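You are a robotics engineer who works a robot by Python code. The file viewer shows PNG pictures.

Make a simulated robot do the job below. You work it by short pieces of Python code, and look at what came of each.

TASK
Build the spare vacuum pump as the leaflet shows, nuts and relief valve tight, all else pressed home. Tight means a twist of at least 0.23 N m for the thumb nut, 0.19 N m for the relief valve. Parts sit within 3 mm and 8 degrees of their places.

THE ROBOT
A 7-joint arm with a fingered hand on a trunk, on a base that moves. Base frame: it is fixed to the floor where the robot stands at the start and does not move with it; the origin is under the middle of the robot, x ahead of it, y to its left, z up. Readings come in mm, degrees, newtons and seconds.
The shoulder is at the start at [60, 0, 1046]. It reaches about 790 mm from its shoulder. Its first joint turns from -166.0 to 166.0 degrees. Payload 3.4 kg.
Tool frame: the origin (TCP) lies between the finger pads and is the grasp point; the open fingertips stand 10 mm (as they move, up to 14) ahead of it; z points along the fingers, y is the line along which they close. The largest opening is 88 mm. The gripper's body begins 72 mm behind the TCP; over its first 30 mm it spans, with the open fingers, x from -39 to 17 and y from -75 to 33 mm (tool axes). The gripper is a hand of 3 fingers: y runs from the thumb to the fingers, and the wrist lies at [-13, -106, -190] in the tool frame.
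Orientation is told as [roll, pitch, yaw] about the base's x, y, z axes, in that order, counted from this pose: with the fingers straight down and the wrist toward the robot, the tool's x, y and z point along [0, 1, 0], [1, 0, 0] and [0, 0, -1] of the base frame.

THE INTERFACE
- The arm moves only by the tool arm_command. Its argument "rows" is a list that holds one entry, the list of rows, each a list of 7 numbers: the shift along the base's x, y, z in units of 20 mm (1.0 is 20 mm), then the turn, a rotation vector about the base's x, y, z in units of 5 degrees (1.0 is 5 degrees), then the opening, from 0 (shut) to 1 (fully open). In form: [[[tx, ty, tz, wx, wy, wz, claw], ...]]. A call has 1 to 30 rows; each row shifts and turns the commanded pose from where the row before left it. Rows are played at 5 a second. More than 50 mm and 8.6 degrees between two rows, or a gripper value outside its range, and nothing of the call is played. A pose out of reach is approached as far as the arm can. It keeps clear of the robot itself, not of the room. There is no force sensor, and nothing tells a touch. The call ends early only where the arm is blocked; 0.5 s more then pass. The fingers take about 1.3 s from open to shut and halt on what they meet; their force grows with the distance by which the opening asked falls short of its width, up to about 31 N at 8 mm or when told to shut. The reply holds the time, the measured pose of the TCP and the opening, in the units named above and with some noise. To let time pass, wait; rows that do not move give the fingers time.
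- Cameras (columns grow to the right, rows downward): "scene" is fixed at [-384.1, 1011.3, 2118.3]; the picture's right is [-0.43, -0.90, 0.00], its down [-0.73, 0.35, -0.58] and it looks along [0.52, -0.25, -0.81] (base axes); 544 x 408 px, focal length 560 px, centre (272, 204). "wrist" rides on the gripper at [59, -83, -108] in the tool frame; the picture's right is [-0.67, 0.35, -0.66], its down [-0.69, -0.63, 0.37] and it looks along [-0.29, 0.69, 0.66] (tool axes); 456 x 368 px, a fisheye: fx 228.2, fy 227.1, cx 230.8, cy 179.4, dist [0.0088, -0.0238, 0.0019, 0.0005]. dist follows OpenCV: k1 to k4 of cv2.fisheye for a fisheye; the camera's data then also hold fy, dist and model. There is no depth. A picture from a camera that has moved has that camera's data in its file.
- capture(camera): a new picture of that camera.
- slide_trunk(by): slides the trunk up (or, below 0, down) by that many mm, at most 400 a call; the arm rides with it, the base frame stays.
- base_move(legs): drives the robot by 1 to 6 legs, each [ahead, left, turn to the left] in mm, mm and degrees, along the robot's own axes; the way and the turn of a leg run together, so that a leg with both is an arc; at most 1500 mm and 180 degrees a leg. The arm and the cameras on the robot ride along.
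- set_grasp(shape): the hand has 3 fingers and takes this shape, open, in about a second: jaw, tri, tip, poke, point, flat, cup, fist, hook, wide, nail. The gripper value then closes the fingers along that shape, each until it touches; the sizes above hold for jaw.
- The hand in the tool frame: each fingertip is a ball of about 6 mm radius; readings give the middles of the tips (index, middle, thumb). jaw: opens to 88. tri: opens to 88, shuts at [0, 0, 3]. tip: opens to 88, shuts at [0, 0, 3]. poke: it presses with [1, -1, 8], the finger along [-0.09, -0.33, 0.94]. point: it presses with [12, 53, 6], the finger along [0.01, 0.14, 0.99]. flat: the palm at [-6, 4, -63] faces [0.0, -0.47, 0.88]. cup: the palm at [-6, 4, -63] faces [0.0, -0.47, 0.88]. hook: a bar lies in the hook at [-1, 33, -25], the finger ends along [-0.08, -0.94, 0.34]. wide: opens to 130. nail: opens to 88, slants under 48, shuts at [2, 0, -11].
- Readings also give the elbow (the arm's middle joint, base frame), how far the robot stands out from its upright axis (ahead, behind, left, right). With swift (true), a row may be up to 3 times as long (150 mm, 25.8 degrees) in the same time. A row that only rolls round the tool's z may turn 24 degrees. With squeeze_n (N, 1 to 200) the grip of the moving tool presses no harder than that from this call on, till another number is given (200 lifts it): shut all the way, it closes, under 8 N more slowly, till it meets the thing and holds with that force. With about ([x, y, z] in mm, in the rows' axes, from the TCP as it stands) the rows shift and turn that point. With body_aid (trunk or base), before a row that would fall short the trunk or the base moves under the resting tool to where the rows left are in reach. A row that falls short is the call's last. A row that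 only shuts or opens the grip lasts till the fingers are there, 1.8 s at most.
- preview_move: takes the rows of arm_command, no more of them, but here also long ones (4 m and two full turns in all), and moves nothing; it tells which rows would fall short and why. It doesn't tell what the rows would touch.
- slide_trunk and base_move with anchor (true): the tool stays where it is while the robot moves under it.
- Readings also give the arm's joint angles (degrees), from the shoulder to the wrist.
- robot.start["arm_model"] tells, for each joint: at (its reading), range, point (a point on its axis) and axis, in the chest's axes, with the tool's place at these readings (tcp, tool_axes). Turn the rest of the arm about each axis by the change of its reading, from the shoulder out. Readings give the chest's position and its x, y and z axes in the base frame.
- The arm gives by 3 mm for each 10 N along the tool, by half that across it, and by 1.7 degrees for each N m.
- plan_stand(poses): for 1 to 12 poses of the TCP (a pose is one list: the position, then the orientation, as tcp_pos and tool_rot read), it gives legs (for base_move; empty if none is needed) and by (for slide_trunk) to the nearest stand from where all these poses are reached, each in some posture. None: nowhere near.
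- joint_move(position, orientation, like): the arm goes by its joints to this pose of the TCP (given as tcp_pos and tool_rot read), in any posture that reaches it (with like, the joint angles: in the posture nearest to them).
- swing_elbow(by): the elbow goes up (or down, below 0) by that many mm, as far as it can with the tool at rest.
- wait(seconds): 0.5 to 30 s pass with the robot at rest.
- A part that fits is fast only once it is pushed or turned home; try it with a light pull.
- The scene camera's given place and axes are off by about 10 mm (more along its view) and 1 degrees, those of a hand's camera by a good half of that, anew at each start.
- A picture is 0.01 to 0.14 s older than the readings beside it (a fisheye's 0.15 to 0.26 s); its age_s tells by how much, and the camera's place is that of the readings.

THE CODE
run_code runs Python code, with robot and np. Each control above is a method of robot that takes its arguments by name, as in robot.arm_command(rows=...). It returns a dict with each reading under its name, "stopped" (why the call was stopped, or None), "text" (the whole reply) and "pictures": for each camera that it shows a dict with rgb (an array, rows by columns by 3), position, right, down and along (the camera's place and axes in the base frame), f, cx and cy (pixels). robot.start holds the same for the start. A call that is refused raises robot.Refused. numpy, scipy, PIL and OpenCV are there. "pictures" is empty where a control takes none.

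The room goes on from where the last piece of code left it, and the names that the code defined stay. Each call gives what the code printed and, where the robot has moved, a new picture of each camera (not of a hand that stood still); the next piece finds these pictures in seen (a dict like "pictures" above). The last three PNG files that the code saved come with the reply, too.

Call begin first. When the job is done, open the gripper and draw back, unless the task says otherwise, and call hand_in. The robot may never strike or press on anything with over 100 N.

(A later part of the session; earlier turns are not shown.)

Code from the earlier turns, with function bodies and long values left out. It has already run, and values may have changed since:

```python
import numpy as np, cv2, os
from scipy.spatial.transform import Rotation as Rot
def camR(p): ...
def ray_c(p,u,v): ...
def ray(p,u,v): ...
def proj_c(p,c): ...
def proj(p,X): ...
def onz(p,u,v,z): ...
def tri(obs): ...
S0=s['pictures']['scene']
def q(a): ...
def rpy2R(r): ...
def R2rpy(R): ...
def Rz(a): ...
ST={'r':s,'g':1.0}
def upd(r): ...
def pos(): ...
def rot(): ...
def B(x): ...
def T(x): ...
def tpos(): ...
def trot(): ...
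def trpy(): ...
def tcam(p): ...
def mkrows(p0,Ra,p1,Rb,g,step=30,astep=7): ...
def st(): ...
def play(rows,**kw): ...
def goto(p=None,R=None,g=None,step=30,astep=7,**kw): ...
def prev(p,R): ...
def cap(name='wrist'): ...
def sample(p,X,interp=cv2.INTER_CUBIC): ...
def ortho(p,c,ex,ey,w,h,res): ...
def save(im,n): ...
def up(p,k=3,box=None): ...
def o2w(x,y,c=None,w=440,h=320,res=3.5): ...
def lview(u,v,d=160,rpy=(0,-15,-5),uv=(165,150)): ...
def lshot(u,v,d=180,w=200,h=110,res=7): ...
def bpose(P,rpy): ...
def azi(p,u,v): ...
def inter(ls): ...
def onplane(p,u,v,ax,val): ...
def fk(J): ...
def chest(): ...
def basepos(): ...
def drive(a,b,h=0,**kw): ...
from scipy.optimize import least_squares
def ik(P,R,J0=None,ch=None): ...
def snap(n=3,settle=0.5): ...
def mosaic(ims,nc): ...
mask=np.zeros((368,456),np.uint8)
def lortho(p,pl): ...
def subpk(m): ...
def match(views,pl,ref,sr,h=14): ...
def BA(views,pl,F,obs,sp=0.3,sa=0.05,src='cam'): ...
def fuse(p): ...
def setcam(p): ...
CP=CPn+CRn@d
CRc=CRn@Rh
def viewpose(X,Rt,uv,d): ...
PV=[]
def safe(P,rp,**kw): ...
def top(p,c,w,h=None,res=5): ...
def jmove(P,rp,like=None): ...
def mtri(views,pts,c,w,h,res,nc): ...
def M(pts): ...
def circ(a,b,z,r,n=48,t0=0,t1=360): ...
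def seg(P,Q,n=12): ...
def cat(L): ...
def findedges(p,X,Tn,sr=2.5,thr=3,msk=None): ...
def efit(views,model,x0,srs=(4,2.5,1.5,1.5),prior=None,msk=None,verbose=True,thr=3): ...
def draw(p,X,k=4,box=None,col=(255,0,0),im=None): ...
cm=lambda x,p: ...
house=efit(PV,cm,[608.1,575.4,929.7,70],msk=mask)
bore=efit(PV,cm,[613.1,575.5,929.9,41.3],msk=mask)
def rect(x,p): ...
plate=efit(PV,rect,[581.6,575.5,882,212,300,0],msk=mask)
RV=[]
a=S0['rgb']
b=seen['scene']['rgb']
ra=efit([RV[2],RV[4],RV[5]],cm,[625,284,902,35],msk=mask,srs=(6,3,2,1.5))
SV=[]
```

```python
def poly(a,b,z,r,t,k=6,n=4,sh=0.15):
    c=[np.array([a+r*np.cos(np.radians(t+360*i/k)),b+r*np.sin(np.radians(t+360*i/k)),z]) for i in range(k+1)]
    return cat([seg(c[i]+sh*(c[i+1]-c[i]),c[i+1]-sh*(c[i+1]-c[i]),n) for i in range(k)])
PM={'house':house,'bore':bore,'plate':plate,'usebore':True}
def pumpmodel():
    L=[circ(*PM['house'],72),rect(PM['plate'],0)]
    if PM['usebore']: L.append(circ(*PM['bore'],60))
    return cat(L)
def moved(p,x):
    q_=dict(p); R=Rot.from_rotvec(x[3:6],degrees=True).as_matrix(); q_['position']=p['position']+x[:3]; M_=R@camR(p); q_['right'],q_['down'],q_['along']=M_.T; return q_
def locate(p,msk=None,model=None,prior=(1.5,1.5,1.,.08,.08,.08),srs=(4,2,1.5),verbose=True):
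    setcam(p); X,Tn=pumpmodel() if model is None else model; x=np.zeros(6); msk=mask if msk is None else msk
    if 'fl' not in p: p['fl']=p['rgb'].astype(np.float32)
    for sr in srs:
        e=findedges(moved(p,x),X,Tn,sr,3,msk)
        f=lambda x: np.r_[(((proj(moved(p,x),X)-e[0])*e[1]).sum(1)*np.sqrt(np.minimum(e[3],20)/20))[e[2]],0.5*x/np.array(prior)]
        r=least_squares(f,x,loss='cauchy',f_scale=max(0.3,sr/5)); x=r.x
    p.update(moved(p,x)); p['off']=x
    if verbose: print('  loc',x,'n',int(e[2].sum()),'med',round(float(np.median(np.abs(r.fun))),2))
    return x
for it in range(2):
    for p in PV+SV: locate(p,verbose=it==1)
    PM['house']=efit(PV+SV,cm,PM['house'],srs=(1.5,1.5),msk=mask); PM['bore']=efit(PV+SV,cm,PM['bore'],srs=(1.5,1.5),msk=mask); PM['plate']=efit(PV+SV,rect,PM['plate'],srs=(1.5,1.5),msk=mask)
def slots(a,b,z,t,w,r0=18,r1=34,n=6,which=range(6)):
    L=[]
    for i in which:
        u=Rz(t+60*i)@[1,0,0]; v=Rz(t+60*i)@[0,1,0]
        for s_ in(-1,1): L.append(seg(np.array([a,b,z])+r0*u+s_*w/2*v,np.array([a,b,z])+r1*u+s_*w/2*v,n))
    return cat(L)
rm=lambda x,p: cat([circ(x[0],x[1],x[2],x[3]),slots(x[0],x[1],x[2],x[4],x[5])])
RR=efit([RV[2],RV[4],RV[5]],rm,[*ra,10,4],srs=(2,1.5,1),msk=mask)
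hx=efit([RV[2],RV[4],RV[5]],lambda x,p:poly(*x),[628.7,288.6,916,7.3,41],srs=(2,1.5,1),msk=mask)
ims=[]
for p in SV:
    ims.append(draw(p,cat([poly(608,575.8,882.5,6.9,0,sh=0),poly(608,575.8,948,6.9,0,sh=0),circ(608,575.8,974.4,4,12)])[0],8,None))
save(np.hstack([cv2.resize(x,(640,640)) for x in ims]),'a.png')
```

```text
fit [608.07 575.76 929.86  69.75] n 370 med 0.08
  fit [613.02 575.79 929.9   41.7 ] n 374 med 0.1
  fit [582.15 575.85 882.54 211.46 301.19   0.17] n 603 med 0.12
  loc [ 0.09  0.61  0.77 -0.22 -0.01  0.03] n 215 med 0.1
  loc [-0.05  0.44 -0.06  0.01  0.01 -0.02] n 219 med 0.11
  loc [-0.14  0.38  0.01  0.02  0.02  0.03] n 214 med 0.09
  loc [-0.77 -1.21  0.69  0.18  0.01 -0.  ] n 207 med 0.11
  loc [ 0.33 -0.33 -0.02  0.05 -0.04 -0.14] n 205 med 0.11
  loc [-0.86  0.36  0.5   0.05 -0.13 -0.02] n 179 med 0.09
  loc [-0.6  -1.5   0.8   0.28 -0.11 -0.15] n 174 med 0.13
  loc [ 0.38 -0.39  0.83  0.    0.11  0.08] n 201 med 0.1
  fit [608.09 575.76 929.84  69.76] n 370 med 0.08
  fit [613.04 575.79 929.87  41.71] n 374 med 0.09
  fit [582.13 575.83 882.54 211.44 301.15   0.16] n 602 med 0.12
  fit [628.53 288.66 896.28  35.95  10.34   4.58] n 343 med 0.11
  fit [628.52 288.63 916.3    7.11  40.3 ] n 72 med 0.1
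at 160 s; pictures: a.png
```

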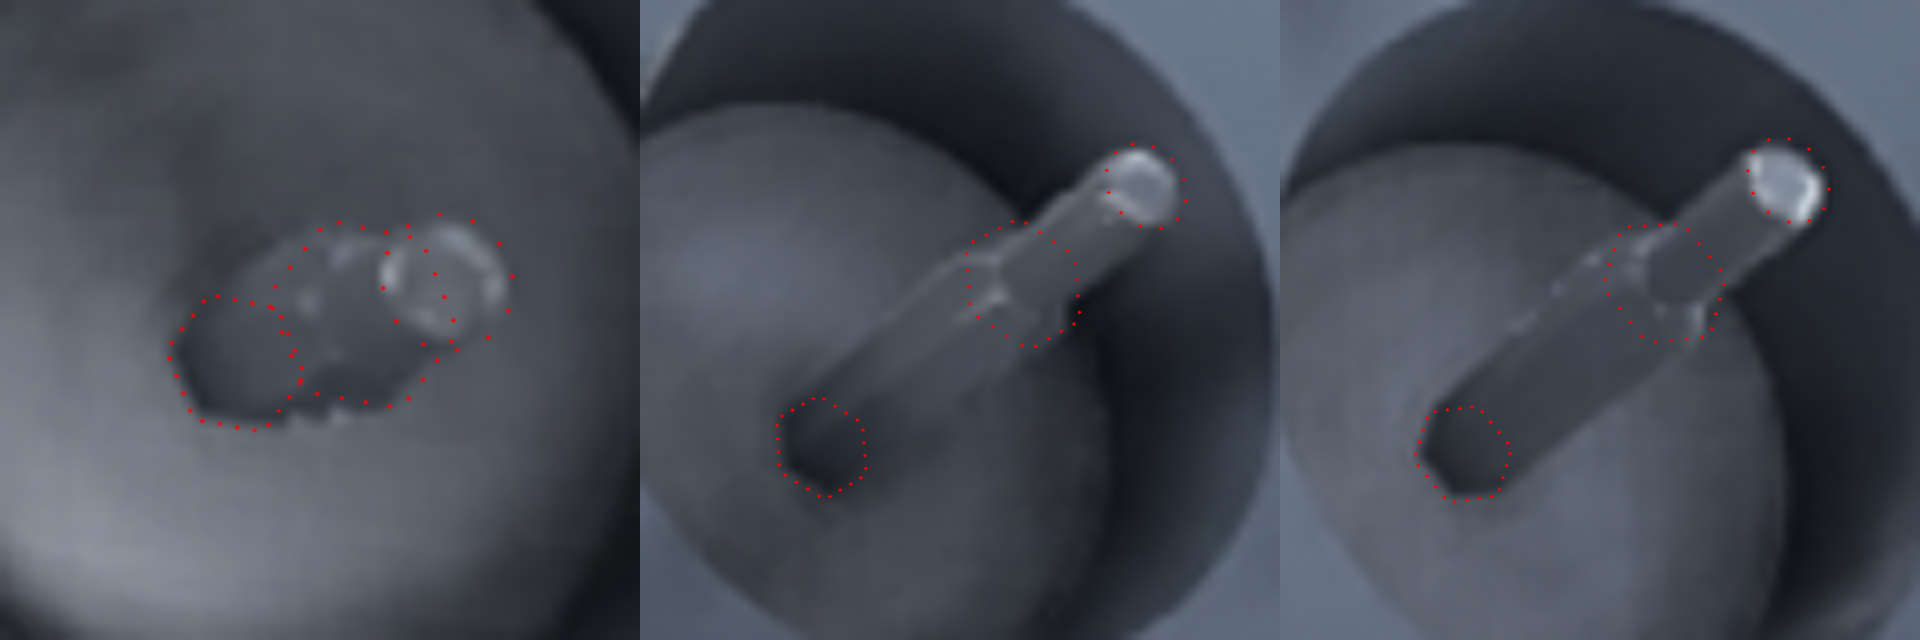

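```python
goto([600,450,1090],(0,0,0))
JN=[0,0,0,105,0,50,0]
Jt,e,_=ik([600,400,1100],(0,0,0),J0=JN); print(Jt,e)
for i in range(1): jmove([600,400,1100],(0,0,0),Jt); st()
def grip(g,n=1,**kw):
    ST['g']=g; return play([[0,0,0,0,0,0,float(g)]]*n,**kw)
TIPS={}
for sh_ in['tri','tip','nail','jaw']:
    upd(robot.set_grasp(shape=sh_))
    for g in(1,0.6,0.4,0.25,0.12,0.0):
        r=grip(g,2); print(sh_,g,r['grip_width'],r['fingertips']); TIPS[sh_,g]=(r['grip_width'],np.array(r['fingertips']))
        if g==0.25: TIPS[sh_]=snap(1,0.5)
def tool2w(p,X): return p['fp']+np.asarray(X,float)@p['fR'].T
ims=[]
for sh_ in['tri','tip','nail','jaw']:
    p=TIPS[sh_]; ims.append(draw(p,tool2w(p,p['tips']),6,[170,150,320,280]))
save(mosaic(ims,2),'a.png')
```

```text
[  3.96  -4.06  -4.59 103.74   6.62  43.72 -11.5 ] 0.16635353932054608
t 164.0 pos [ 600.14  399.   1100.7 ] rpy [0. 0. 0.] w 80.6 fist J [13.3, -3.6, 4.2, 103.1, 7.9, 44.1, -12.6] elb [ 185.52  432.52 1305.8 ]
tri 1 82.4 [[6.2, 48.2, 2.7], [-6.6, 48.7, 3.7], [-0.7, -50.0, 0.6]]
tri 0.6 53.3 [[7.7, 32.0, 2.9], [-7.4, 33.2, 3.6], [0.2, -32.8, 3.1]]
tri 0.4 35.1 [[6.9, 24.4, 3.8], [-6.8, 23.1, 3.2], [-0.5, -23.9, 2.2]]
tri 0.25 21.6 [[6.8, 16.4, 3.0], [-7.5, 15.9, 3.2], [-0.9, -15.7, 2.5]]
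tri 0.12 11.5 [[8.2, 11.1, 2.6], [-7.4, 11.7, 2.8], [0.2, -10.7, 2.2]]
tri 0.0 0.0 [[7.7, -0.8, 3.0], [-7.9, -0.1, 2.3], [0.0, 0.1, -0.6]]
tip 1 78.6 [[0.1, 47.4, 3.1], [-8.0, -3.0, -40.0], [-0.5, -49.8, 0.4]]
tip 0.6 52.1 [[-0.1, 32.5, 3.0], [-8.0, -3.0, -40.0], [0.3, -32.7, 2.6]]
tip 0.4 36.0 [[-0.2, 22.9, 2.5], [-7.9, -4.1, -39.6], [-1.1, -24.0, 1.4]]
tip 0.25 18.5 [[0.4, 16.0, 2.8], [-7.3, -3.1, -40.2], [-0.3, -16.3, 2.9]]
tip 0.12 10.0 [[0.9, 11.2, 3.4], [-7.3, -3.1, -40.2], [-0.2, -10.4, 3.3]]
tip 0.0 0.1 [[6.2, -21.2, -10.0], [-7.6, 0.8, -44.1], [-4.4, 11.7, -5.3]]
nail 1 78.7 [[0.2, 47.1, 2.7], [-7.9, -3.3, -39.8], [0.3, -49.6, 1.0]]
nail 0.6 53.3 [[-0.2, 32.0, -7.9], [-7.9, -3.3, -39.8], [-0.1, -33.1, -7.7]]
nail 0.4 35.1 [[1.1, 24.5, -10.4], [-7.9, -3.3, -39.8], [0.5, -23.9, -11.7]]
nail 0.25 22.3 [[2.1, 17.3, -10.4], [-7.5, -2.8, -38.3], [0.9, -17.6, -12.1]]
nail 0.12 9.7 [[3.0, 11.1, -9.6], [-7.5, -2.8, -38.3], [2.2, -12.5, -12.5]]
nail 0.0 0.0 [[4.3, 1.8, -11.1], [-6.4, -3.5, -43.9], [2.1, -4.0, -11.7]]
jaw 1 87.7 [[5.1, 49.1, 2.4], [-9.1, 49.7, 2.7], [-0.4, -51.1, 0.9]]
jaw 0.6 53.0 [[4.3, 31.8, 4.0], [-8.9, 33.4, 2.9], [-0.6, -33.2, 3.2]]
jaw 0.4 35.6 [[3.9, 23.2, 3.4], [-8.5, 23.3, 2.3], [-0.4, -24.3, 2.3]]
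jaw 0.25 20.2 [[4.9, 16.0, 4.3], [-9.3, 17.8, 2.3], [0.0, -17.7, 2.5]]
jaw 0.12 8.3 [[5.5, 9.4, 2.4], [-8.9, 10.1, 3.3], [0.4, -7.4, 1.6]]
jaw 0.0 0.1 [[4.8, -2.2, 1.2], [-11.0, 1.8, 2.1], [-2.0, 5.9, -0.5]]
at 200 s; pictures: scene, wrist, a.png
```

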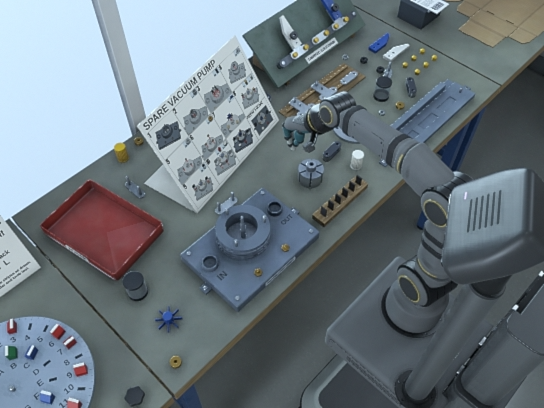

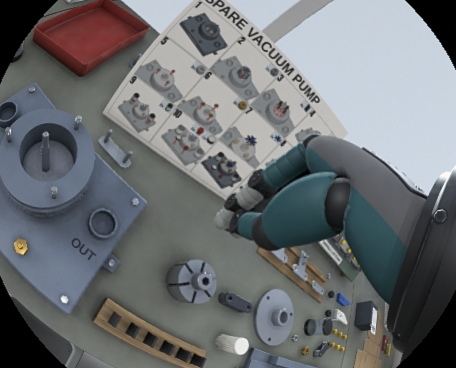

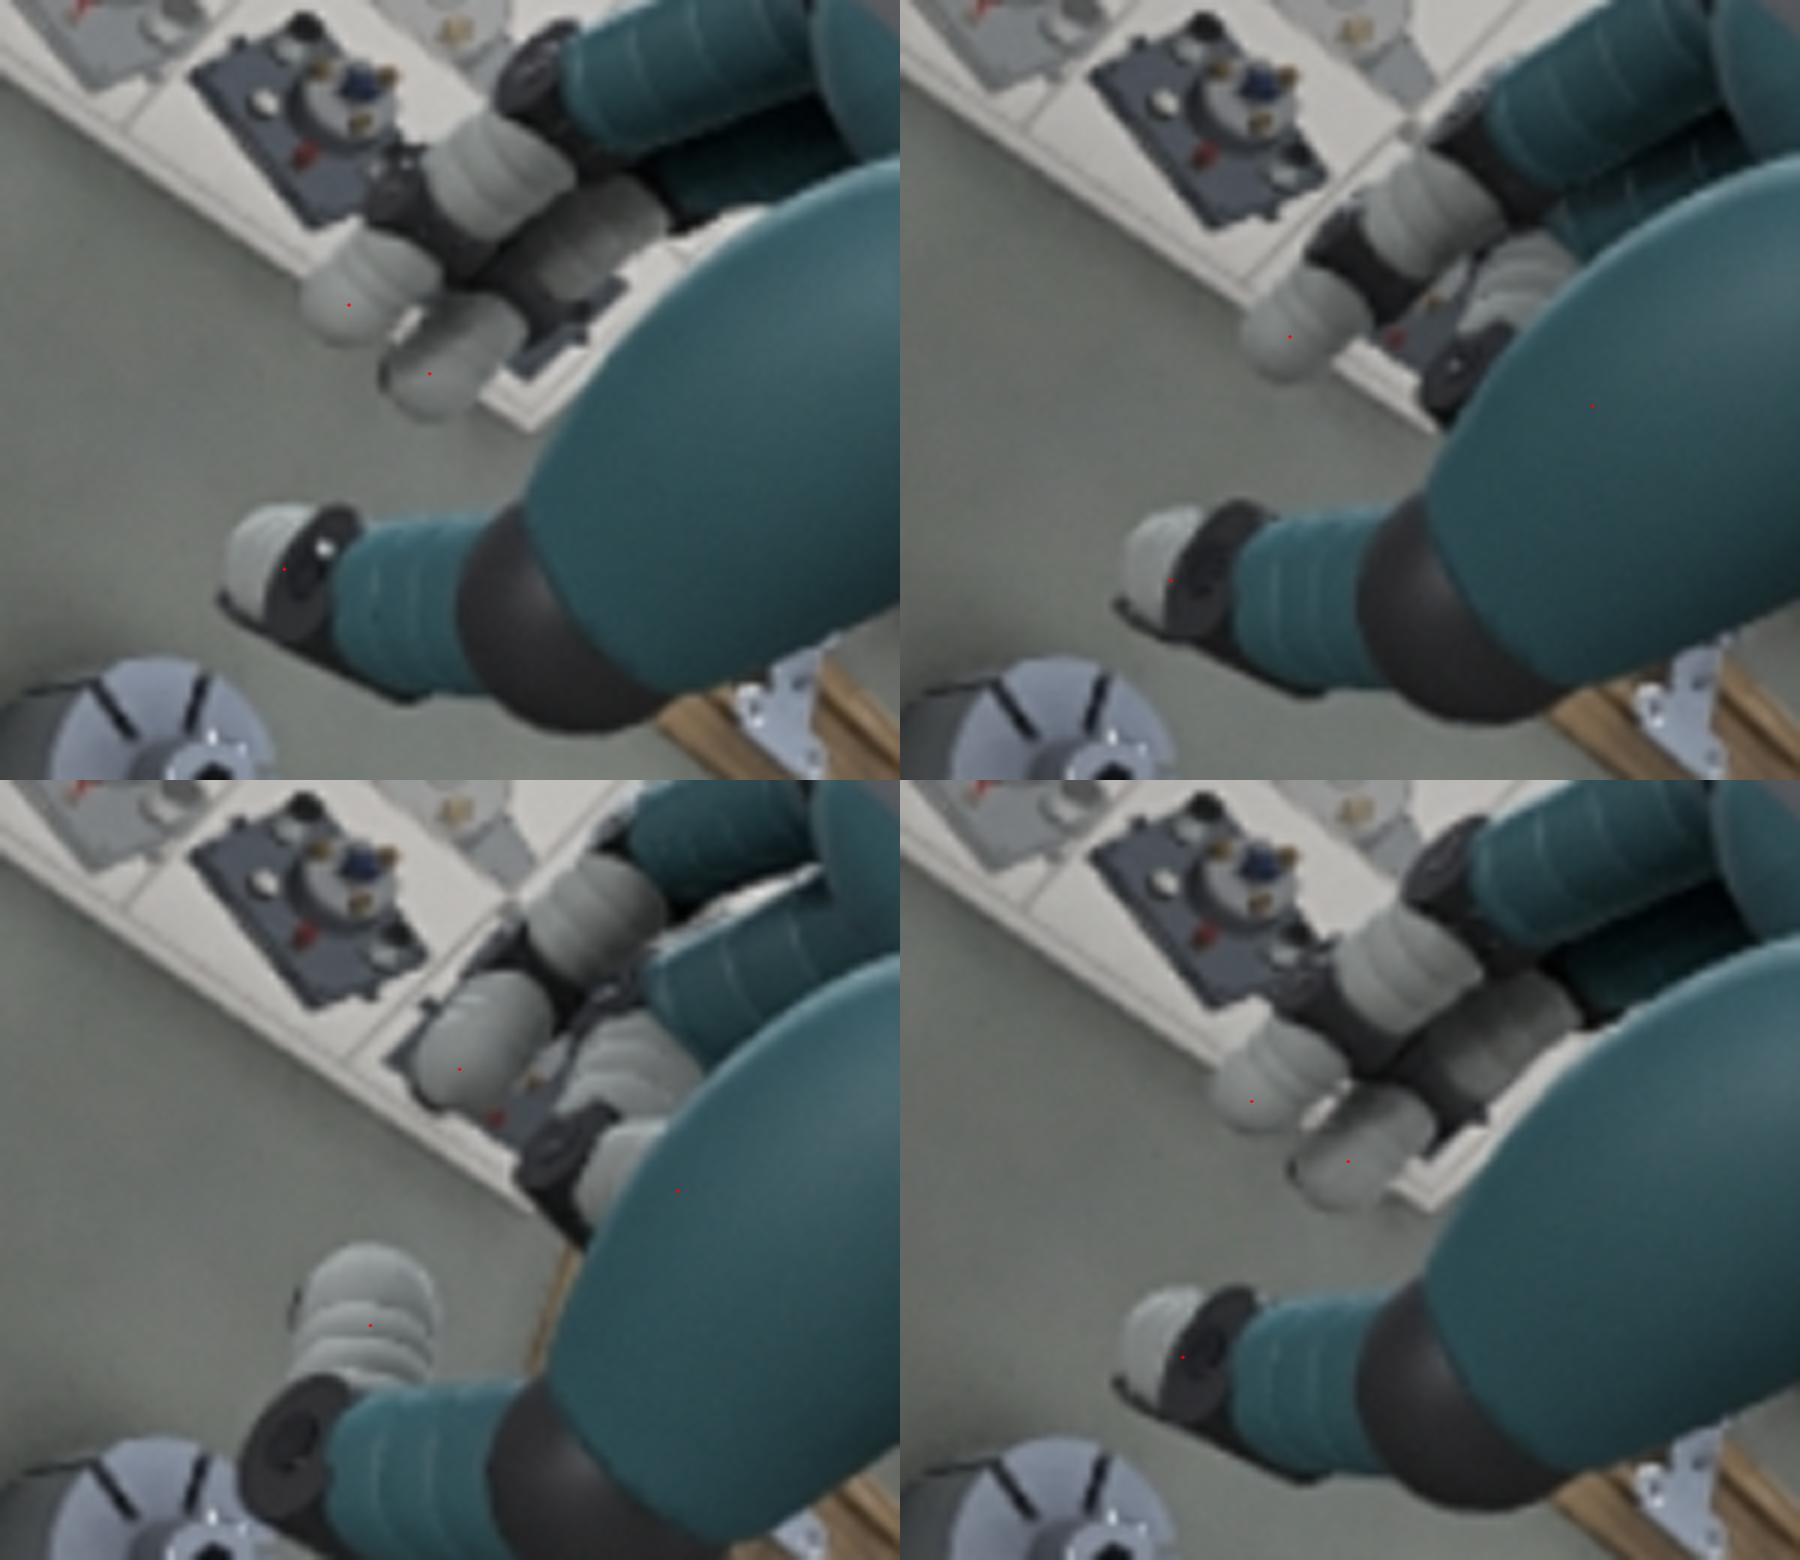

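```python
upd(robot.set_grasp(shape='tri')); grip(0.55,2)
goto([610,280,990],(0,0,-20)); p1=snap()
goto([628.5,288.6,950],(0,0,-20),step=15); p2=snap(); st()
def handmask(p,extra=0):
    im=p['rgb'].astype(int); m=mask0.copy(); 
    for t in p['tips']:
        uv=proj(p,tool2w(p,t)); cv2.circle(m,(int(uv[0]),int(uv[1])),14+extra,0,-1)
    for t,e in zip(p['tips'],[(315,140),(330,160),(320,215)]):
        uv=proj(p,tool2w(p,t)); cv2.line(m,(int(uv[0]),int(uv[1])),e,0,36+extra)
    return m
mask0=np.zeros((368,456),np.uint8); cv2.circle(mask0,(231,180),245,255,-1); mask0[:3]=0;mask0[-3:]=0;mask0[:,:3]=0;mask0[:,-3:]=0
cv2.fillPoly(mask0,[np.array([[240,235],[262,195],[262,160],[305,128],[365,142],[456,165],[456,368],[380,368],[380,305],[335,240],[265,268]])],0)
RR1=efit([p1,p2],rm,RR,srs=(3,1.5,1),msk=handmask(p2))
def botarc(x,p,r=36):
    d=p['position']-np.array([x[0],x[1],0]); t=np.degrees(np.arctan2(d[1],d[0])); return circ(x[0],x[1],x[2],r,20,t-60,t+60)
zb=efit([p1,RV[4],RV[5]],botarc,[*RR[:2],851],prior=[.02,.02,10],srs=(4,2,1.5))
save(np.hstack([draw(p,cat([rm(RR1,p),botarc(zb,p)])[0],3,[60,60,360,368]) for p in(p1,p2)]),'a.png')
```

```text
t 206.6 pos [626.46 287.52 948.3 ] rpy [  0.1   0.1 -19.9] w 47.6 tri J [17.0, 15.5, -2.9, 109.3, 1.5, 18.4, -0.5] elb [ 265.91  401.4  1288.3 ]
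  fit [631.83 286.74 890.31  37.12  10.45   4.64] n 205 med 0.18
  fit [628.53 288.66 851.46] n 62 med 0.14
at 207 s; pictures: scene, wrist, a.png
```

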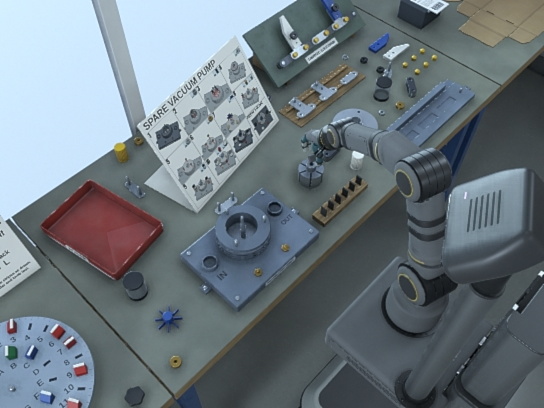

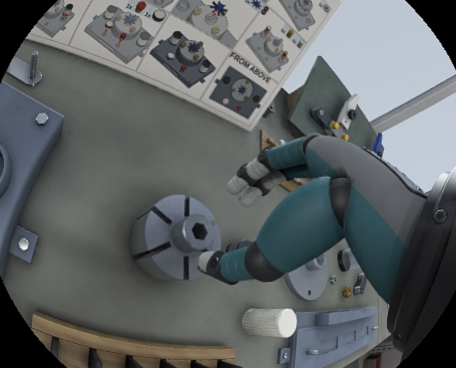

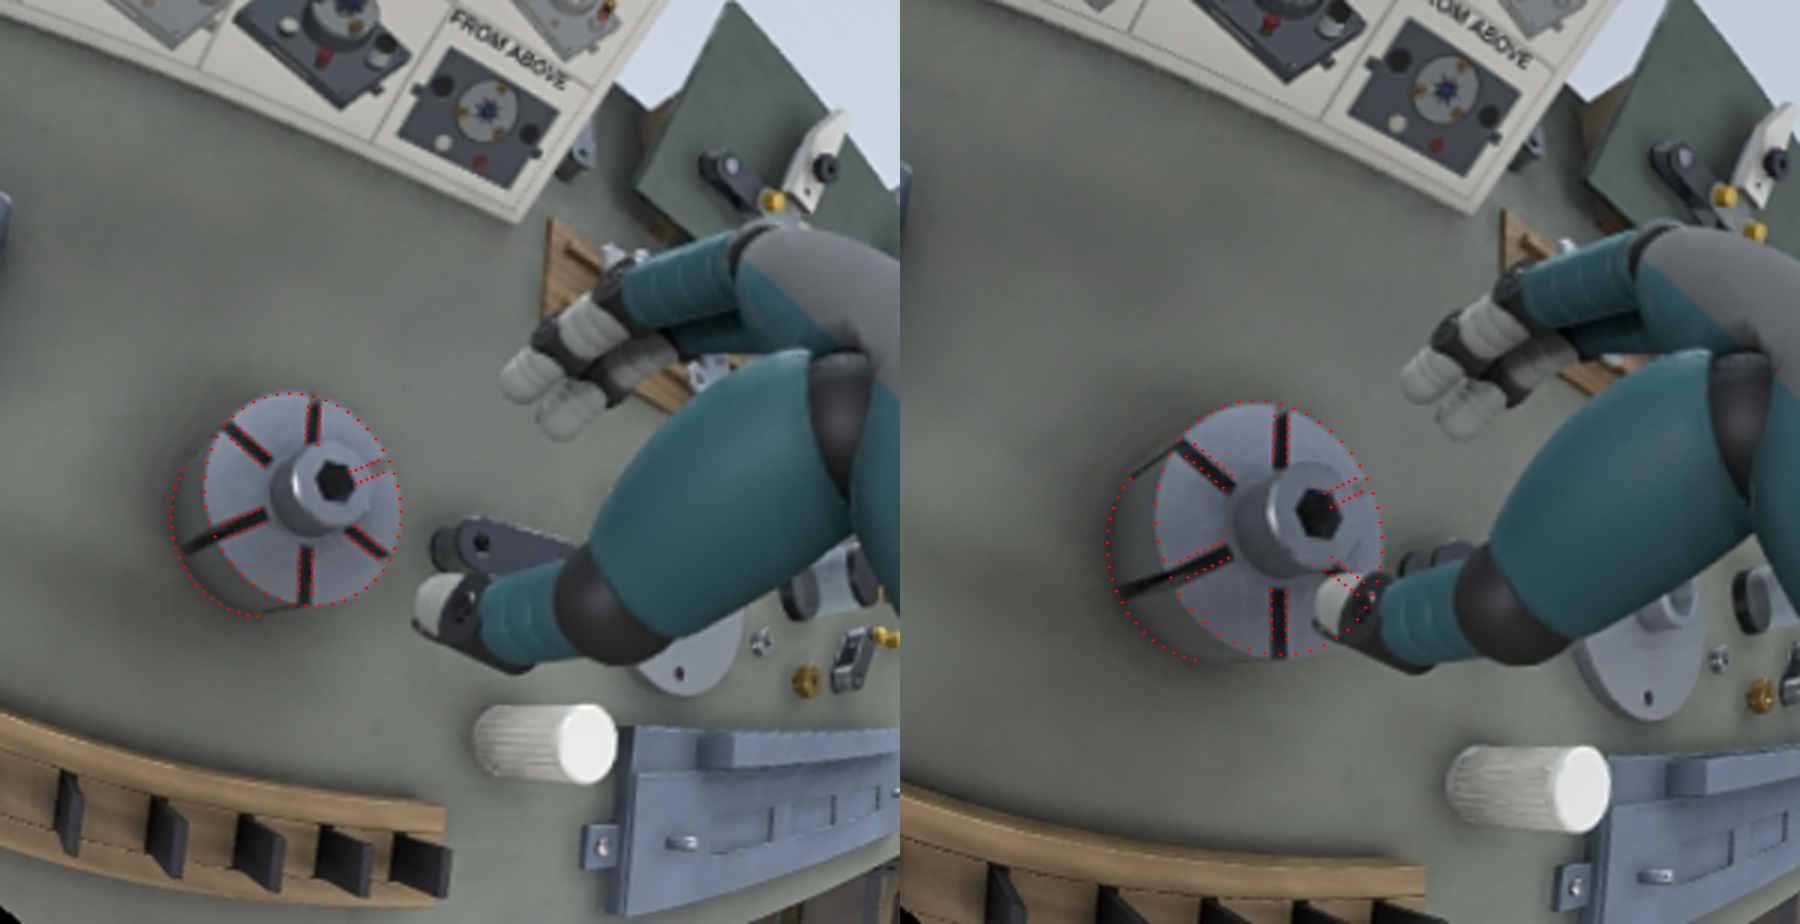

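```python
def rotfit(p): return efit([p],rm,RR,srs=(3,1.5,1),msk=handmask(p),prior=[5,5,5,.01,5,.01])
rotfit(p1); rotfit(p2)
def rel(d=(0,0,0),w=(0,0,0),n=1,g=None,**kw):
    if g is not None: ST['g']=g
    return play([list(map(float,[*(B(d)/n/20),*(B(w)/n/5),ST['g']]))]*n,**kw)
print(p2['fp'],p2['tp'])
for d in [(1,0,0),(1,0,0),(0,1,0),(0,0,1),(-0.5,0,0),(0,-0.5,0),(0,0,0),(0,0,0)]:
    rel(d); a=tpos(); p=snap(2); x=efit([p],rm,RR,srs=(3,1.5,1),msk=handmask(p),prior=[5,5,5,.01,5,.01],verbose=False)
    print(d,'imm',a,'tp',p['tp'],'fp',p['fp'],'vis',p['fp']-(x[:3]-RR[:3]),R2rpy(p['fR']))
```

```text
fit [629.41 289.37 897.16  35.95  10.33   4.58] n 120 med 0.07
  fit [628.56 289.46 895.93  35.95  10.53   4.58] n 96 med 0.08
[627.43 287.46 947.96] [626.46 287.52 948.3 ]
(1, 0, 0) imm [627.45 286.72 948.4 ] tp [627.66 286.43 948.3 ] fp [628.18 286.75 947.91] vis [627.49 286.52 948.26] [  0.13   0.09 -19.88]
(1, 0, 0) imm [630.45 286.77 949.1 ] tp [630.5  286.33 948.7 ] fp [629.85 286.6  948.63] vis [629.21 285.88 948.37] [  0.16   0.09 -19.86]
(0, 1, 0) imm [628.81 288.67 948.8 ] tp [628.65 288.51 948.4 ] fp [628.95 288.57 948.54] vis [628.71 287.38 949.08] [  0.19   0.13 -19.91]
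(0, 0, 1) imm [629.08 288.24 949.2 ] tp [628.84 288.44 949.  ] fp [629.14 287.6  949.76] vis [629.11 287.15 949.65] [  0.11   0.11 -19.9 ]
(-0.5, 0, 0) imm [628.53 288.77 948.9 ] tp [628.53 288.77 948.9 ] fp [628.83 287.93 949.61] vis [628.65 287.67 949.43] [  0.11   0.11 -19.9 ]
(0, -0.5, 0) imm [628.63 288.74 948.9 ] tp [629.03 288.37 948.7 ] fp [629.32 287.53 949.41] vis [629.13 287.23 949.07] [  0.11   0.11 -19.89]
(0, 0, 0) imm [628.93 288.41 948.7 ] tp [628.93 288.41 948.7 ] fp [629.28 287.55 949.41] vis [629.09 287.25 949.15] [  0.11   0.11 -19.9 ]
(0, 0, 0) imm [628.93 288.41 948.7 ] tp [628.93 288.41 948.7 ] fp [629.28 287.55 949.41] vis [629.09 287.24 949.1 ] [  0.11   0.11 -19.9 ]
at 214 s; pictures: scene, wrist
```

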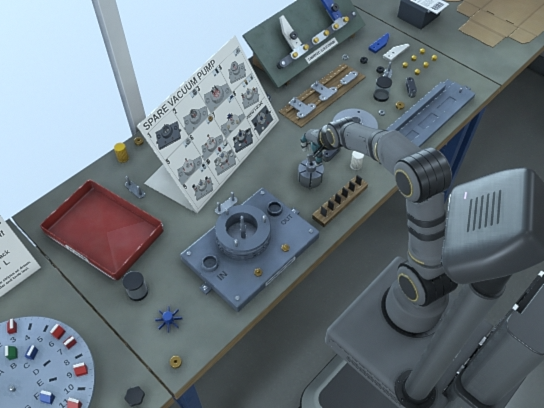

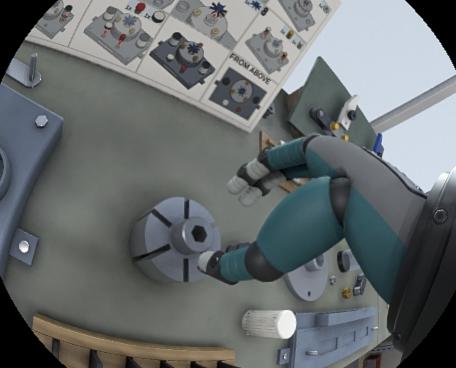

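```python
CMD={'p':np.array([629.1,287.3,949.1]),'R':rpy2R((0.1,0.1,-19.9))}
def sync(): CMD['p']=tpos(); CMD['R']=trot()
def play(rows,**kw):
    for i in range(0,len(rows),30):
        r=upd(robot.arm_command(rows=[rows[i:i+30]],**kw))
        if r.get('stopped') or 'out of reach' in r['text']:
            print('!!',[l for l in r['text'].split('\n') if 'reach' in l or 'stop' in l or 'block' in l]); sync(); ST['bad']=True; return r
        for w in rows[i:i+30]:
            CMD['p']=CMD['p']+T(w[:3])*20; CMD['R']=Rot.from_rotvec(T(w[3:6])*5,degrees=True).as_matrix()@CMD['R']
    ST['bad']=False
    return r
def goto(p=None,R=None,g=None,step=30,astep=7,**kw):
    if g is not None: ST['g']=g
    p0,Ra=CMD['p'],CMD['R']
    p=p0 if p is None else np.asarray(p,float)
    R=Ra if R is None else (rpy2R(R) if np.ndim(R)==1 else R)
    return play(mkrows(p0,Ra,p,R,ST['g'],step,astep),**kw)
_jm=jmove
def jmove(P,rp,like=None):
    r=_jm(P,rp,like); CMD['p']=np.array(P,float); CMD['R']=rpy2R(rp) if np.ndim(rp)==1 else rp; return r
_dr=drive
def drive(*a,**k):
    r=_dr(*a,**k); upd(robot.wait(seconds=0.5)); sync(); return r
def trunk(by,**k):
    r=upd(robot.slide_trunk(by=float(by),**k)); sync(); return r
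def st():
    r=ST['r']; print('t',r['time'],'pos',tpos(),'err',tpos()-CMD['p'],'rpy',trpy(),'w',r['grip_width'],r['shape'],'J',r['joint angles'],'tips',r['fingertips'])
goto([628.5,288.6,910],(0,0,-20),step=8); st()
grip(0.36,2); st()
grip(0.0,3,squeeze_n=25); st()
p=snap(); x=rotfit(p)
save(draw(p,rm(x,p)[0],4,[110,120,330,330]),'a.png')
```

```text
t 215.9 pos [627.97 289.83 910.8 ] err [-0.53  1.23  0.8 ] rpy [ -0.2  -0.3 -19.9] w 47.6 tri J [16.4, 19.7, -3.2, 111.6, 1.2, 11.5, 0.2] tips [[7.3, 29.8, 3.5], [-7.0, 30.0, 2.6], [-0.1, -29.5, 1.7]]
t 217.3 pos [627.97 289.83 910.9 ] err [-0.53  1.23  0.9 ] rpy [ -0.2  -0.3 -19.9] w 30.7 tri J [16.4, 19.7, -3.2, 111.6, 1.2, 11.5, 0.2] tips [[6.6, 21.8, 3.0], [-7.2, 22.5, 3.9], [-0.5, -22.5, 2.7]]
t 218.8 pos [627.63 290.07 910.6 ] err [-0.87  1.47  0.6 ] rpy [ -0.2  -0.3 -19.9] w 17.2 tri J [16.3, 19.7, -3.2, 111.7, 1.2, 11.4, 0.2] tips [[8.1, 13.9, 3.5], [-8.0, 14.7, 2.6], [-0.1, -17.9, 2.5]]
  fit [628.51 289.91 896.32  35.95  10.44   4.58] n 66 med 0.08
at 219 s; pictures: scene, wrist, a.png
```

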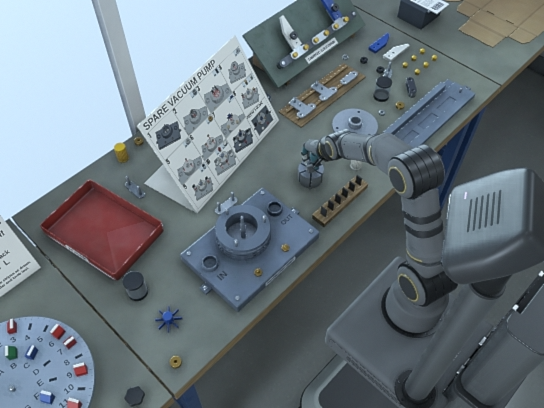

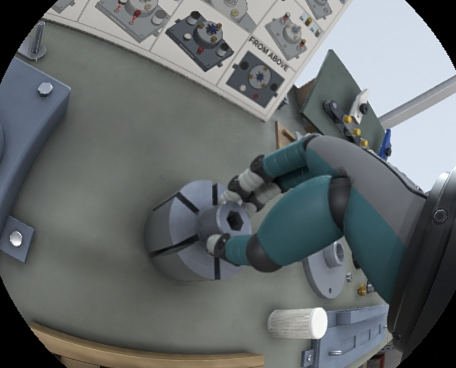

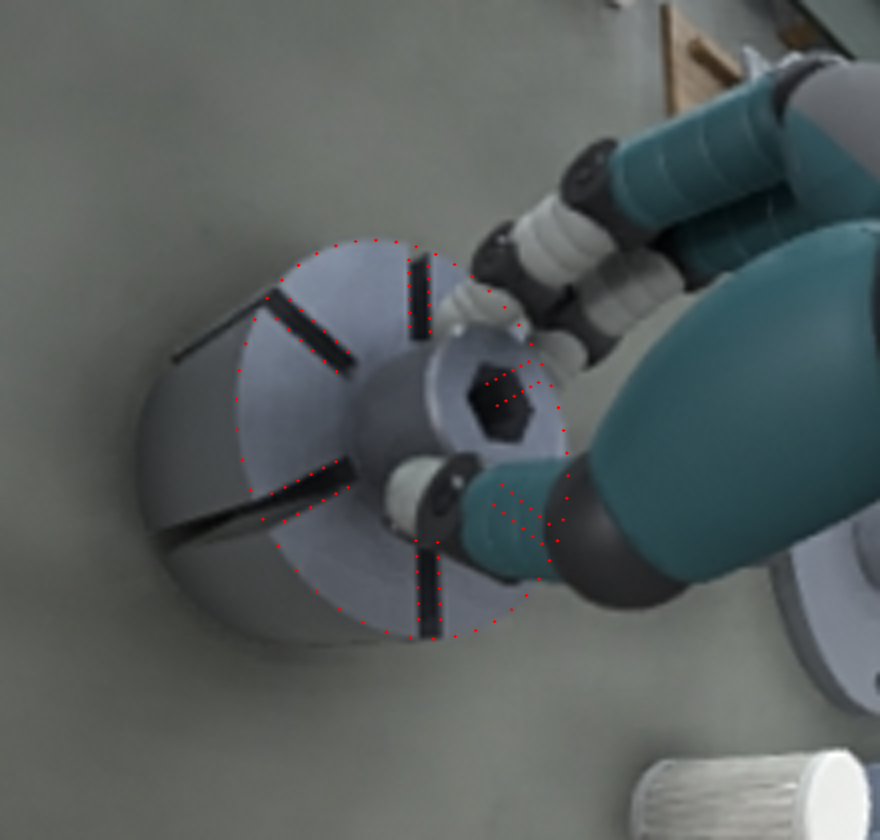

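```python
def xf(x,m):
    R=Rot.from_rotvec([x[3],x[4],0],degrees=True).as_matrix()@Rz(x[5]); return m[0]@R.T+x[:3], m[1]@R.T
def camlocal(x,p):
    R=Rot.from_rotvec([x[3],x[4],0],degrees=True).as_matrix()@Rz(x[5]); return R.T@(p['position']-x[:3])
def cylsil(c,r,z0,z1,n=8,sides=(-1,1)):
    t=np.arctan2(c[1],c[0]); d=np.arccos(min(1,r/np.hypot(c[0],c[1])))
    return cat([seg([r*np.cos(t+s_*d),r*np.sin(t+s_*d),z0],[r*np.cos(t+s_*d),r*np.sin(t+s_*d),z1],n) for s_ in sides])
def arc(c,z,r,half=60,n=20,far=False):
    t=np.degrees(np.arctan2(c[1],c[0]))+(180 if far else 0); return circ(0,0,z,r,n,t-half,t+half)
def rotor(x,p):
    c=camlocal(x,p)
    return xf(x,cat([arc(c,0,35.95,140,50),slots(0,0,0,0,4.58),arc(c,-44.8,35.95,60,26),poly(0,0,20,7.11,30),cylsil(c,35.95,-42,-3)]))
def view(p,m,k=4,box=None): return draw(p,m[0] if isinstance(m,tuple) else m,k,box)
pg=p; xg=efit([pg],rotor,[*x[:3],0,0,x[4]],srs=(2,1.5,1),msk=handmask(pg))
goto(CMD['p']+[0,0,25],step=5); goto(CMD['p']+[0,0,50],step=15); st()
p=snap(); x0=xg.copy(); x0[:3]+=p['fp']-pg['fp']; xr=efit([p],rotor,x0,srs=(5,3,2,1.5,1),msk=handmask(p)); print(xr-x0)
save(view(p,rotor(xr,p),4,[110,120,330,330]),'a.png')
```

```text
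fit [628.37 289.98 896.47  -0.05   0.38  10.22] n 105 med 0.12
t 223.3 pos [627.56 289.88 985.8 ] err [-0.94  1.28  0.8 ] rpy [ -0.1  -0.3 -19.9] w 13.0 tri J [15.4, 11.3, -4.1, 107.2, 0.3, 24.2, 0.8] tips [[7.4, 7.6, 1.1], [-5.3, 15.7, 4.2], [-2.1, -14.1, 2.1]]
  fit [632.39 286.22 970.24   1.82  -1.88  11.26] n 43 med 0.35
[ 4.12 -4.28 -3.01  1.87 -2.26  1.04]
at 224 s; pictures: scene, wrist, a.png
```

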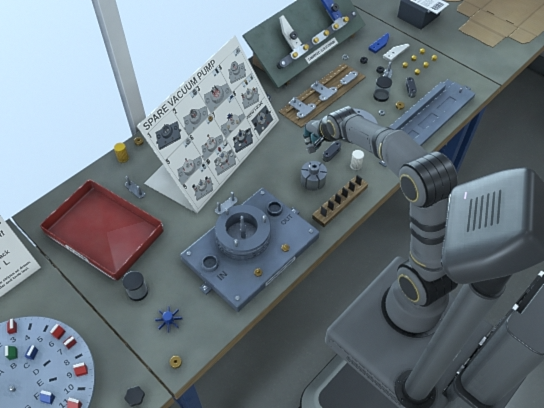

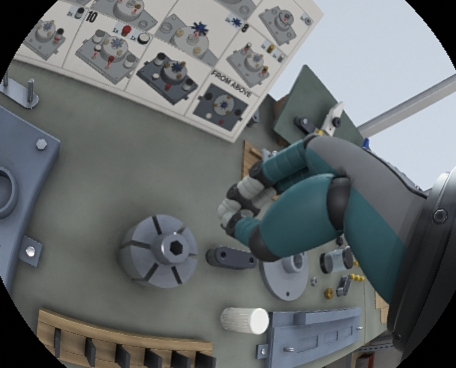

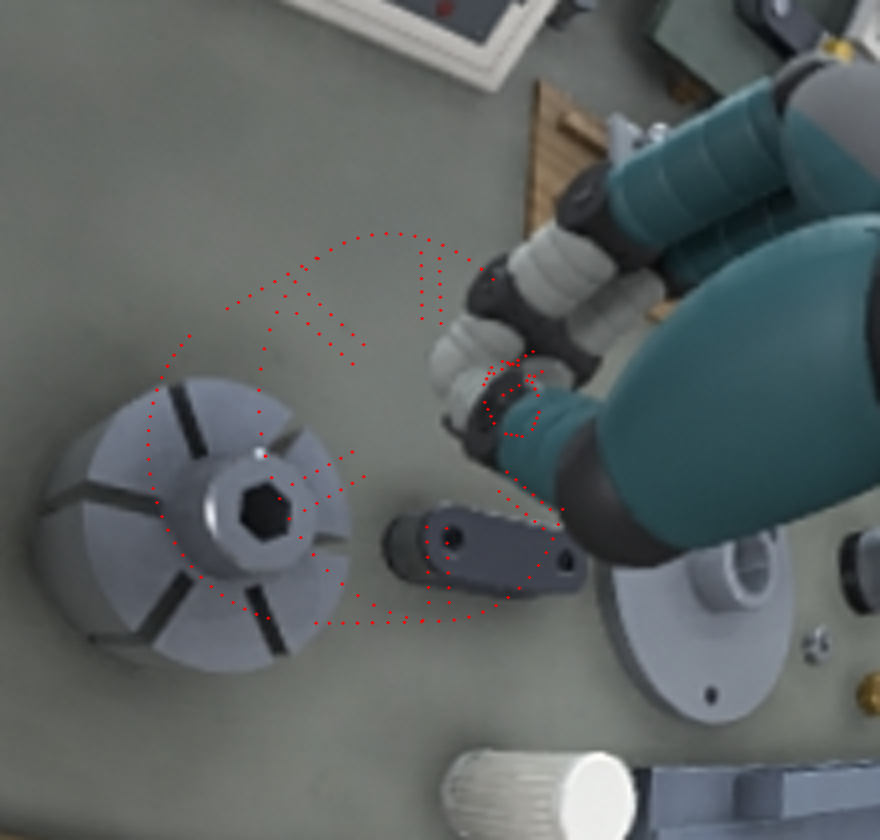

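```python
grip(0.55,2); p=snap()
def find_rotor(p,guess,t0=None):
    best=None
    for t in ([t0] if t0 is not None else range(0,60,6)):
        x=efit([p],rotor,[*guess,896.3,0,0,t],srs=(6,3,2,1.5),msk=handmask(p),prior=[20,20,.3,.05,.05,20],verbose=False)
        e=findedges(p,*rotor(x,p),1.0,3,handmask(p)); sc=(e[3]*e[2]).sum()
        if best is None or sc>best[0]: best=(sc,x)
    print('rotor',best); return best[1]
g=onz(p,110+265/4,120+511/4,916.3); print(g)
xr=find_rotor(p,g[:2])
hub=efit([p,p1,p2][:1],lambda x,p:xf(xr,cat([cylsil(camlocal(xr,p),x[0],2,17),arc(camlocal(xr,p),0,x[0],70)])),[13.5],srs=(2,1.5,1),msk=handmask(p))
save(view(p,rotor(xr,p),4,[110,120,330,330]),'a.png')
```

```text
[621.76 289.47 916.3 ]
rotor (np.float32(3560.1577), array([617.64, 290.02, 896.34,  -0.01,   0.  ,  35.28]))
  fit [13.94] n 25 med 0.18
at 226 s; pictures: scene, wrist, a.png
```

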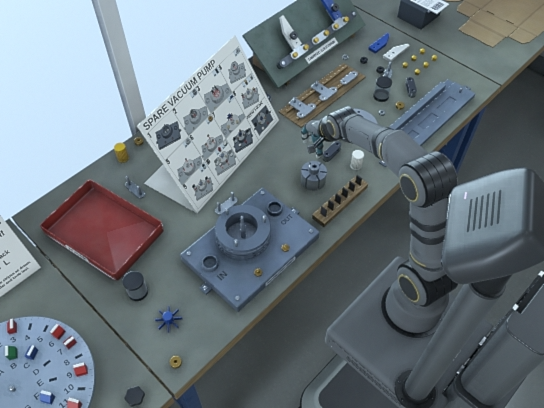

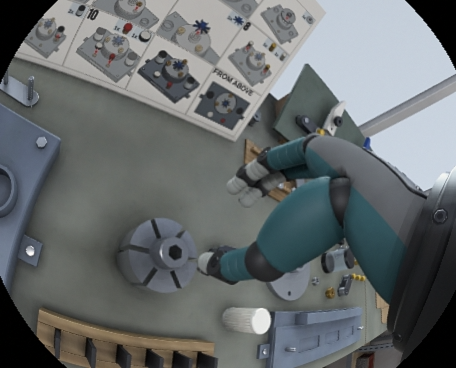

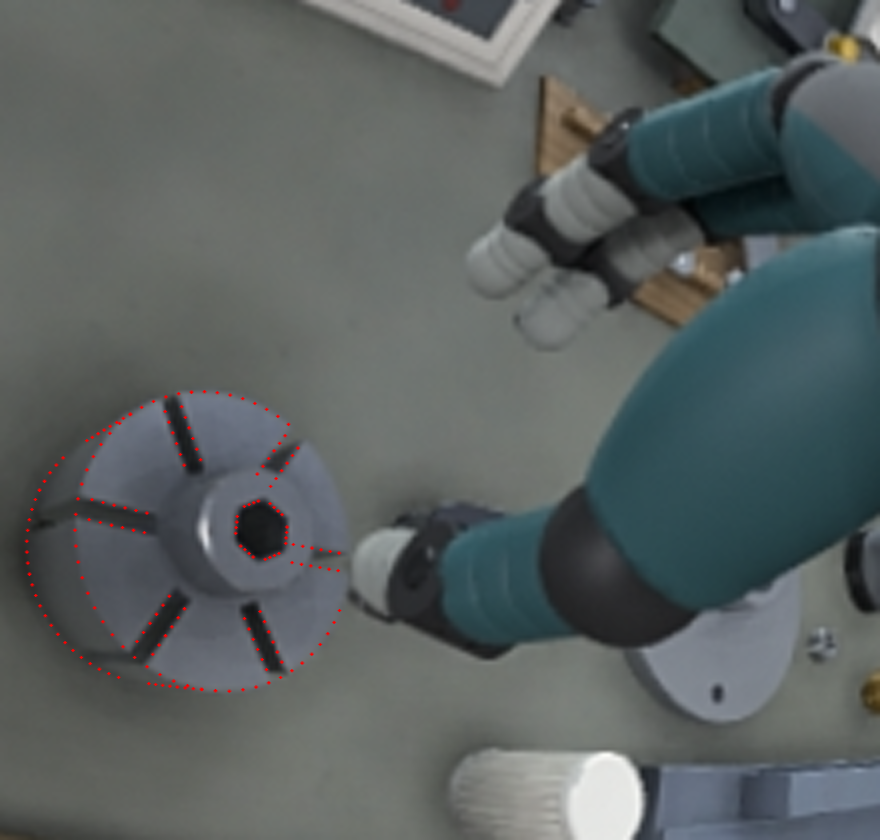

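```python
def intool(p,x):
    R=Rot.from_rotvec([x[3],x[4],0],degrees=True).as_matrix()@Rz(x[5]); Rp=camR(p)@CRc.T; tp=p['position']-Rp@CP
    return Rp.T@(x[:3]-tp), Rp.T@R
def toolpose(p):
    Rp=camR(p)@CRc.T; return p['position']-Rp@CP, Rp
def fromtool(p,h):
    tp,Rp=toolpose(p); R=Rp@h[1]; yaw=np.degrees(np.arctan2(R[1,0],R[0,0])); w=Rot.from_matrix(R@Rz(-yaw)).as_rotvec(degrees=True)
    return np.r_[tp+Rp@h[0],w[:2],yaw+w[2]]
p=snap(); xr=find_rotor(p,xr[:2],xr[5])
goto([xr[0],xr[1]-0.5,940],(0,0,5),g=0.5); goto([xr[0],xr[1]-0.5,906.5],step=8); grip(0.36,2); st()
grip(0.0,3,squeeze_n=14); st()
p=snap(); x=efit([p],rotor,xr,srs=(3,2,1.5,1),msk=handmask(p)); h=intool(p,x); print(h[0])
goto(CMD['p']+[0,0,6],step=2)
for i in range(3):
    p=snap(1,1.5); x=efit([p],rotor,fromtool(p,h),srs=(4,2,1.5,1),msk=handmask(p)); h=intool(p,x); print(h[0],p['tips'].tolist())
save(view(p,rotor(x,p),4,[110,120,330,330]),'a.png')
```

```text
rotor (np.float32(3608.9673), array([617.69, 289.96, 896.25,  -0.01,   0.  ,  35.29]))
t 230.9 pos [617.5  292.68 906.1 ] err [-0.19  3.22 -0.4 ] rpy [-0.3 -0.2  4.9] w 30.8 tri J [42.9, 22.3, 19.3, 110.2, 34.8, 19.4, -61.5] tips [[7.2, 21.2, 2.7], [-7.2, 22.2, 3.0], [-0.5, -22.7, 2.6]]
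t 232.5 pos [617.57 292.87 905.8 ] err [-0.12  3.4  -0.7 ] rpy [-0.3 -0.2  4.9] w 21.4 tri J [42.9, 22.3, 19.4, 110.2, 34.8, 19.3, -61.6] tips [[7.0, 12.0, 3.2], [-7.0, 14.1, 3.5], [0.6, -17.8, 1.9]]
  fit [616.23 290.75 896.42  -0.08   0.05  35.37] n 104 med 0.08
[-1.59 -1.27  9.88]
  fit [616.21 287.79 896.26  -0.25  -0.05  32.68] n 96 med 0.13
[-2.85 -1.56 13.53] [[7.3, 10.1, 2.8], [-6.3, 14.5, 4.2], [-0.2, -18.4, 1.6]]
  fit [616.25 287.75 896.21  -0.33  -0.01  32.55] n 96 med 0.11
[-2.9  -1.52 13.58] [[7.3, 10.1, 2.8], [-6.3, 14.5, 4.2], [-0.2, -18.4, 1.6]]
  fit [616.25 287.82 896.24  -0.31   0.    32.62] n 97 med 0.15
[-2.88 -1.54 13.55] [[7.3, 10.1, 2.8], [-6.3, 14.5, 4.2], [-0.2, -18.4, 1.6]]
at 239 s; pictures: scene, wrist, a.png
```

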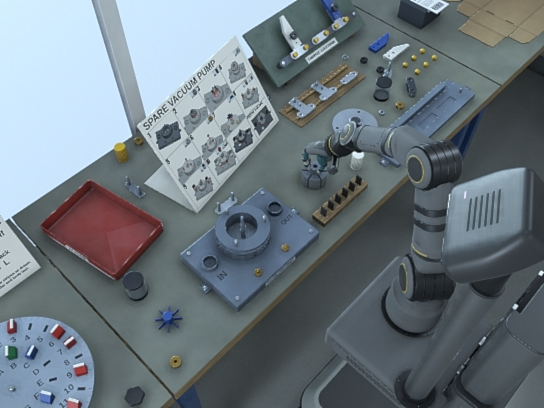

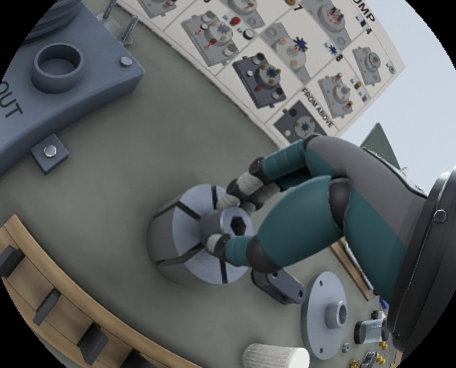

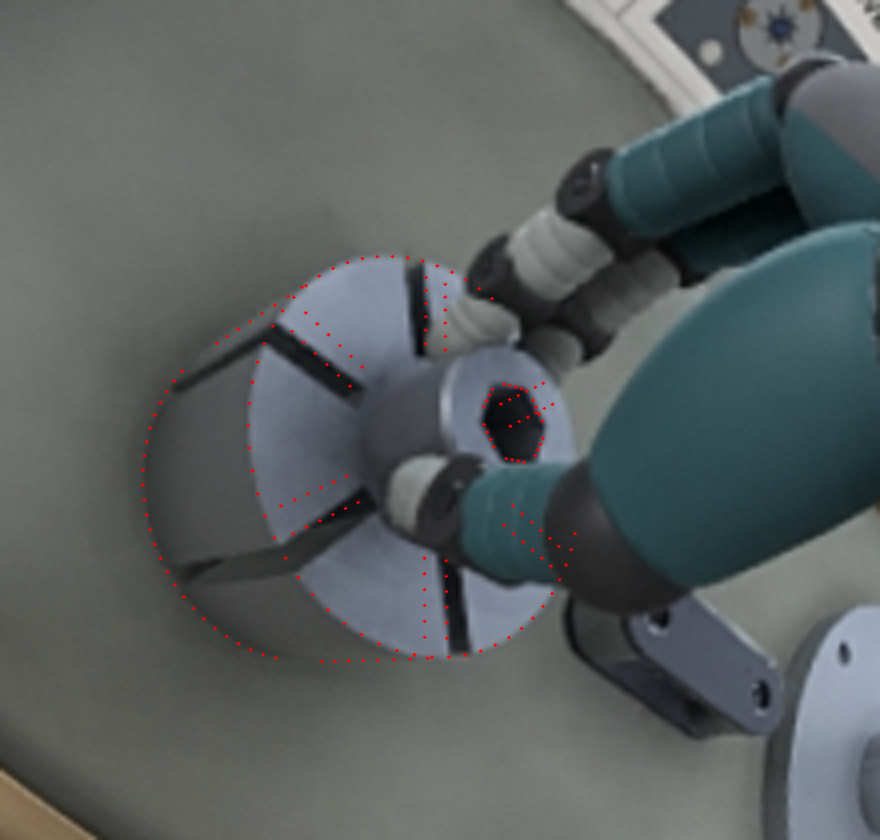

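```python
goto(CMD['p']-[0,0,5],step=3); grip(1.0,2,squeeze_n=200); goto(CMD['p']+[0,0,35],(0,0,-20),step=10); p=snap(); xr=find_rotor(p,[616.2,288]); st()
save(view(p,rotor(xr,p),4,[110,120,330,330]),'a.png')
```

```text
rotor (np.float32(3564.6245), array([616.29, 287.56, 896.47,   0.  ,   0.  ,  41.38]))
t 248.4 pos [616.53 292.94 943.1 ] err [-1.16  3.47  0.6 ] rpy [ -0.2   0.  -20. ] w 81.9 tri J [7.9, 13.9, -12.7, 113.0, 7.5, 16.6, -5.2] tips [[6.7, 48.4, 3.2], [-7.7, 48.6, 3.5], [0.8, -49.6, 1.0]]
at 250 s; pictures: scene, wrist, a.png
```

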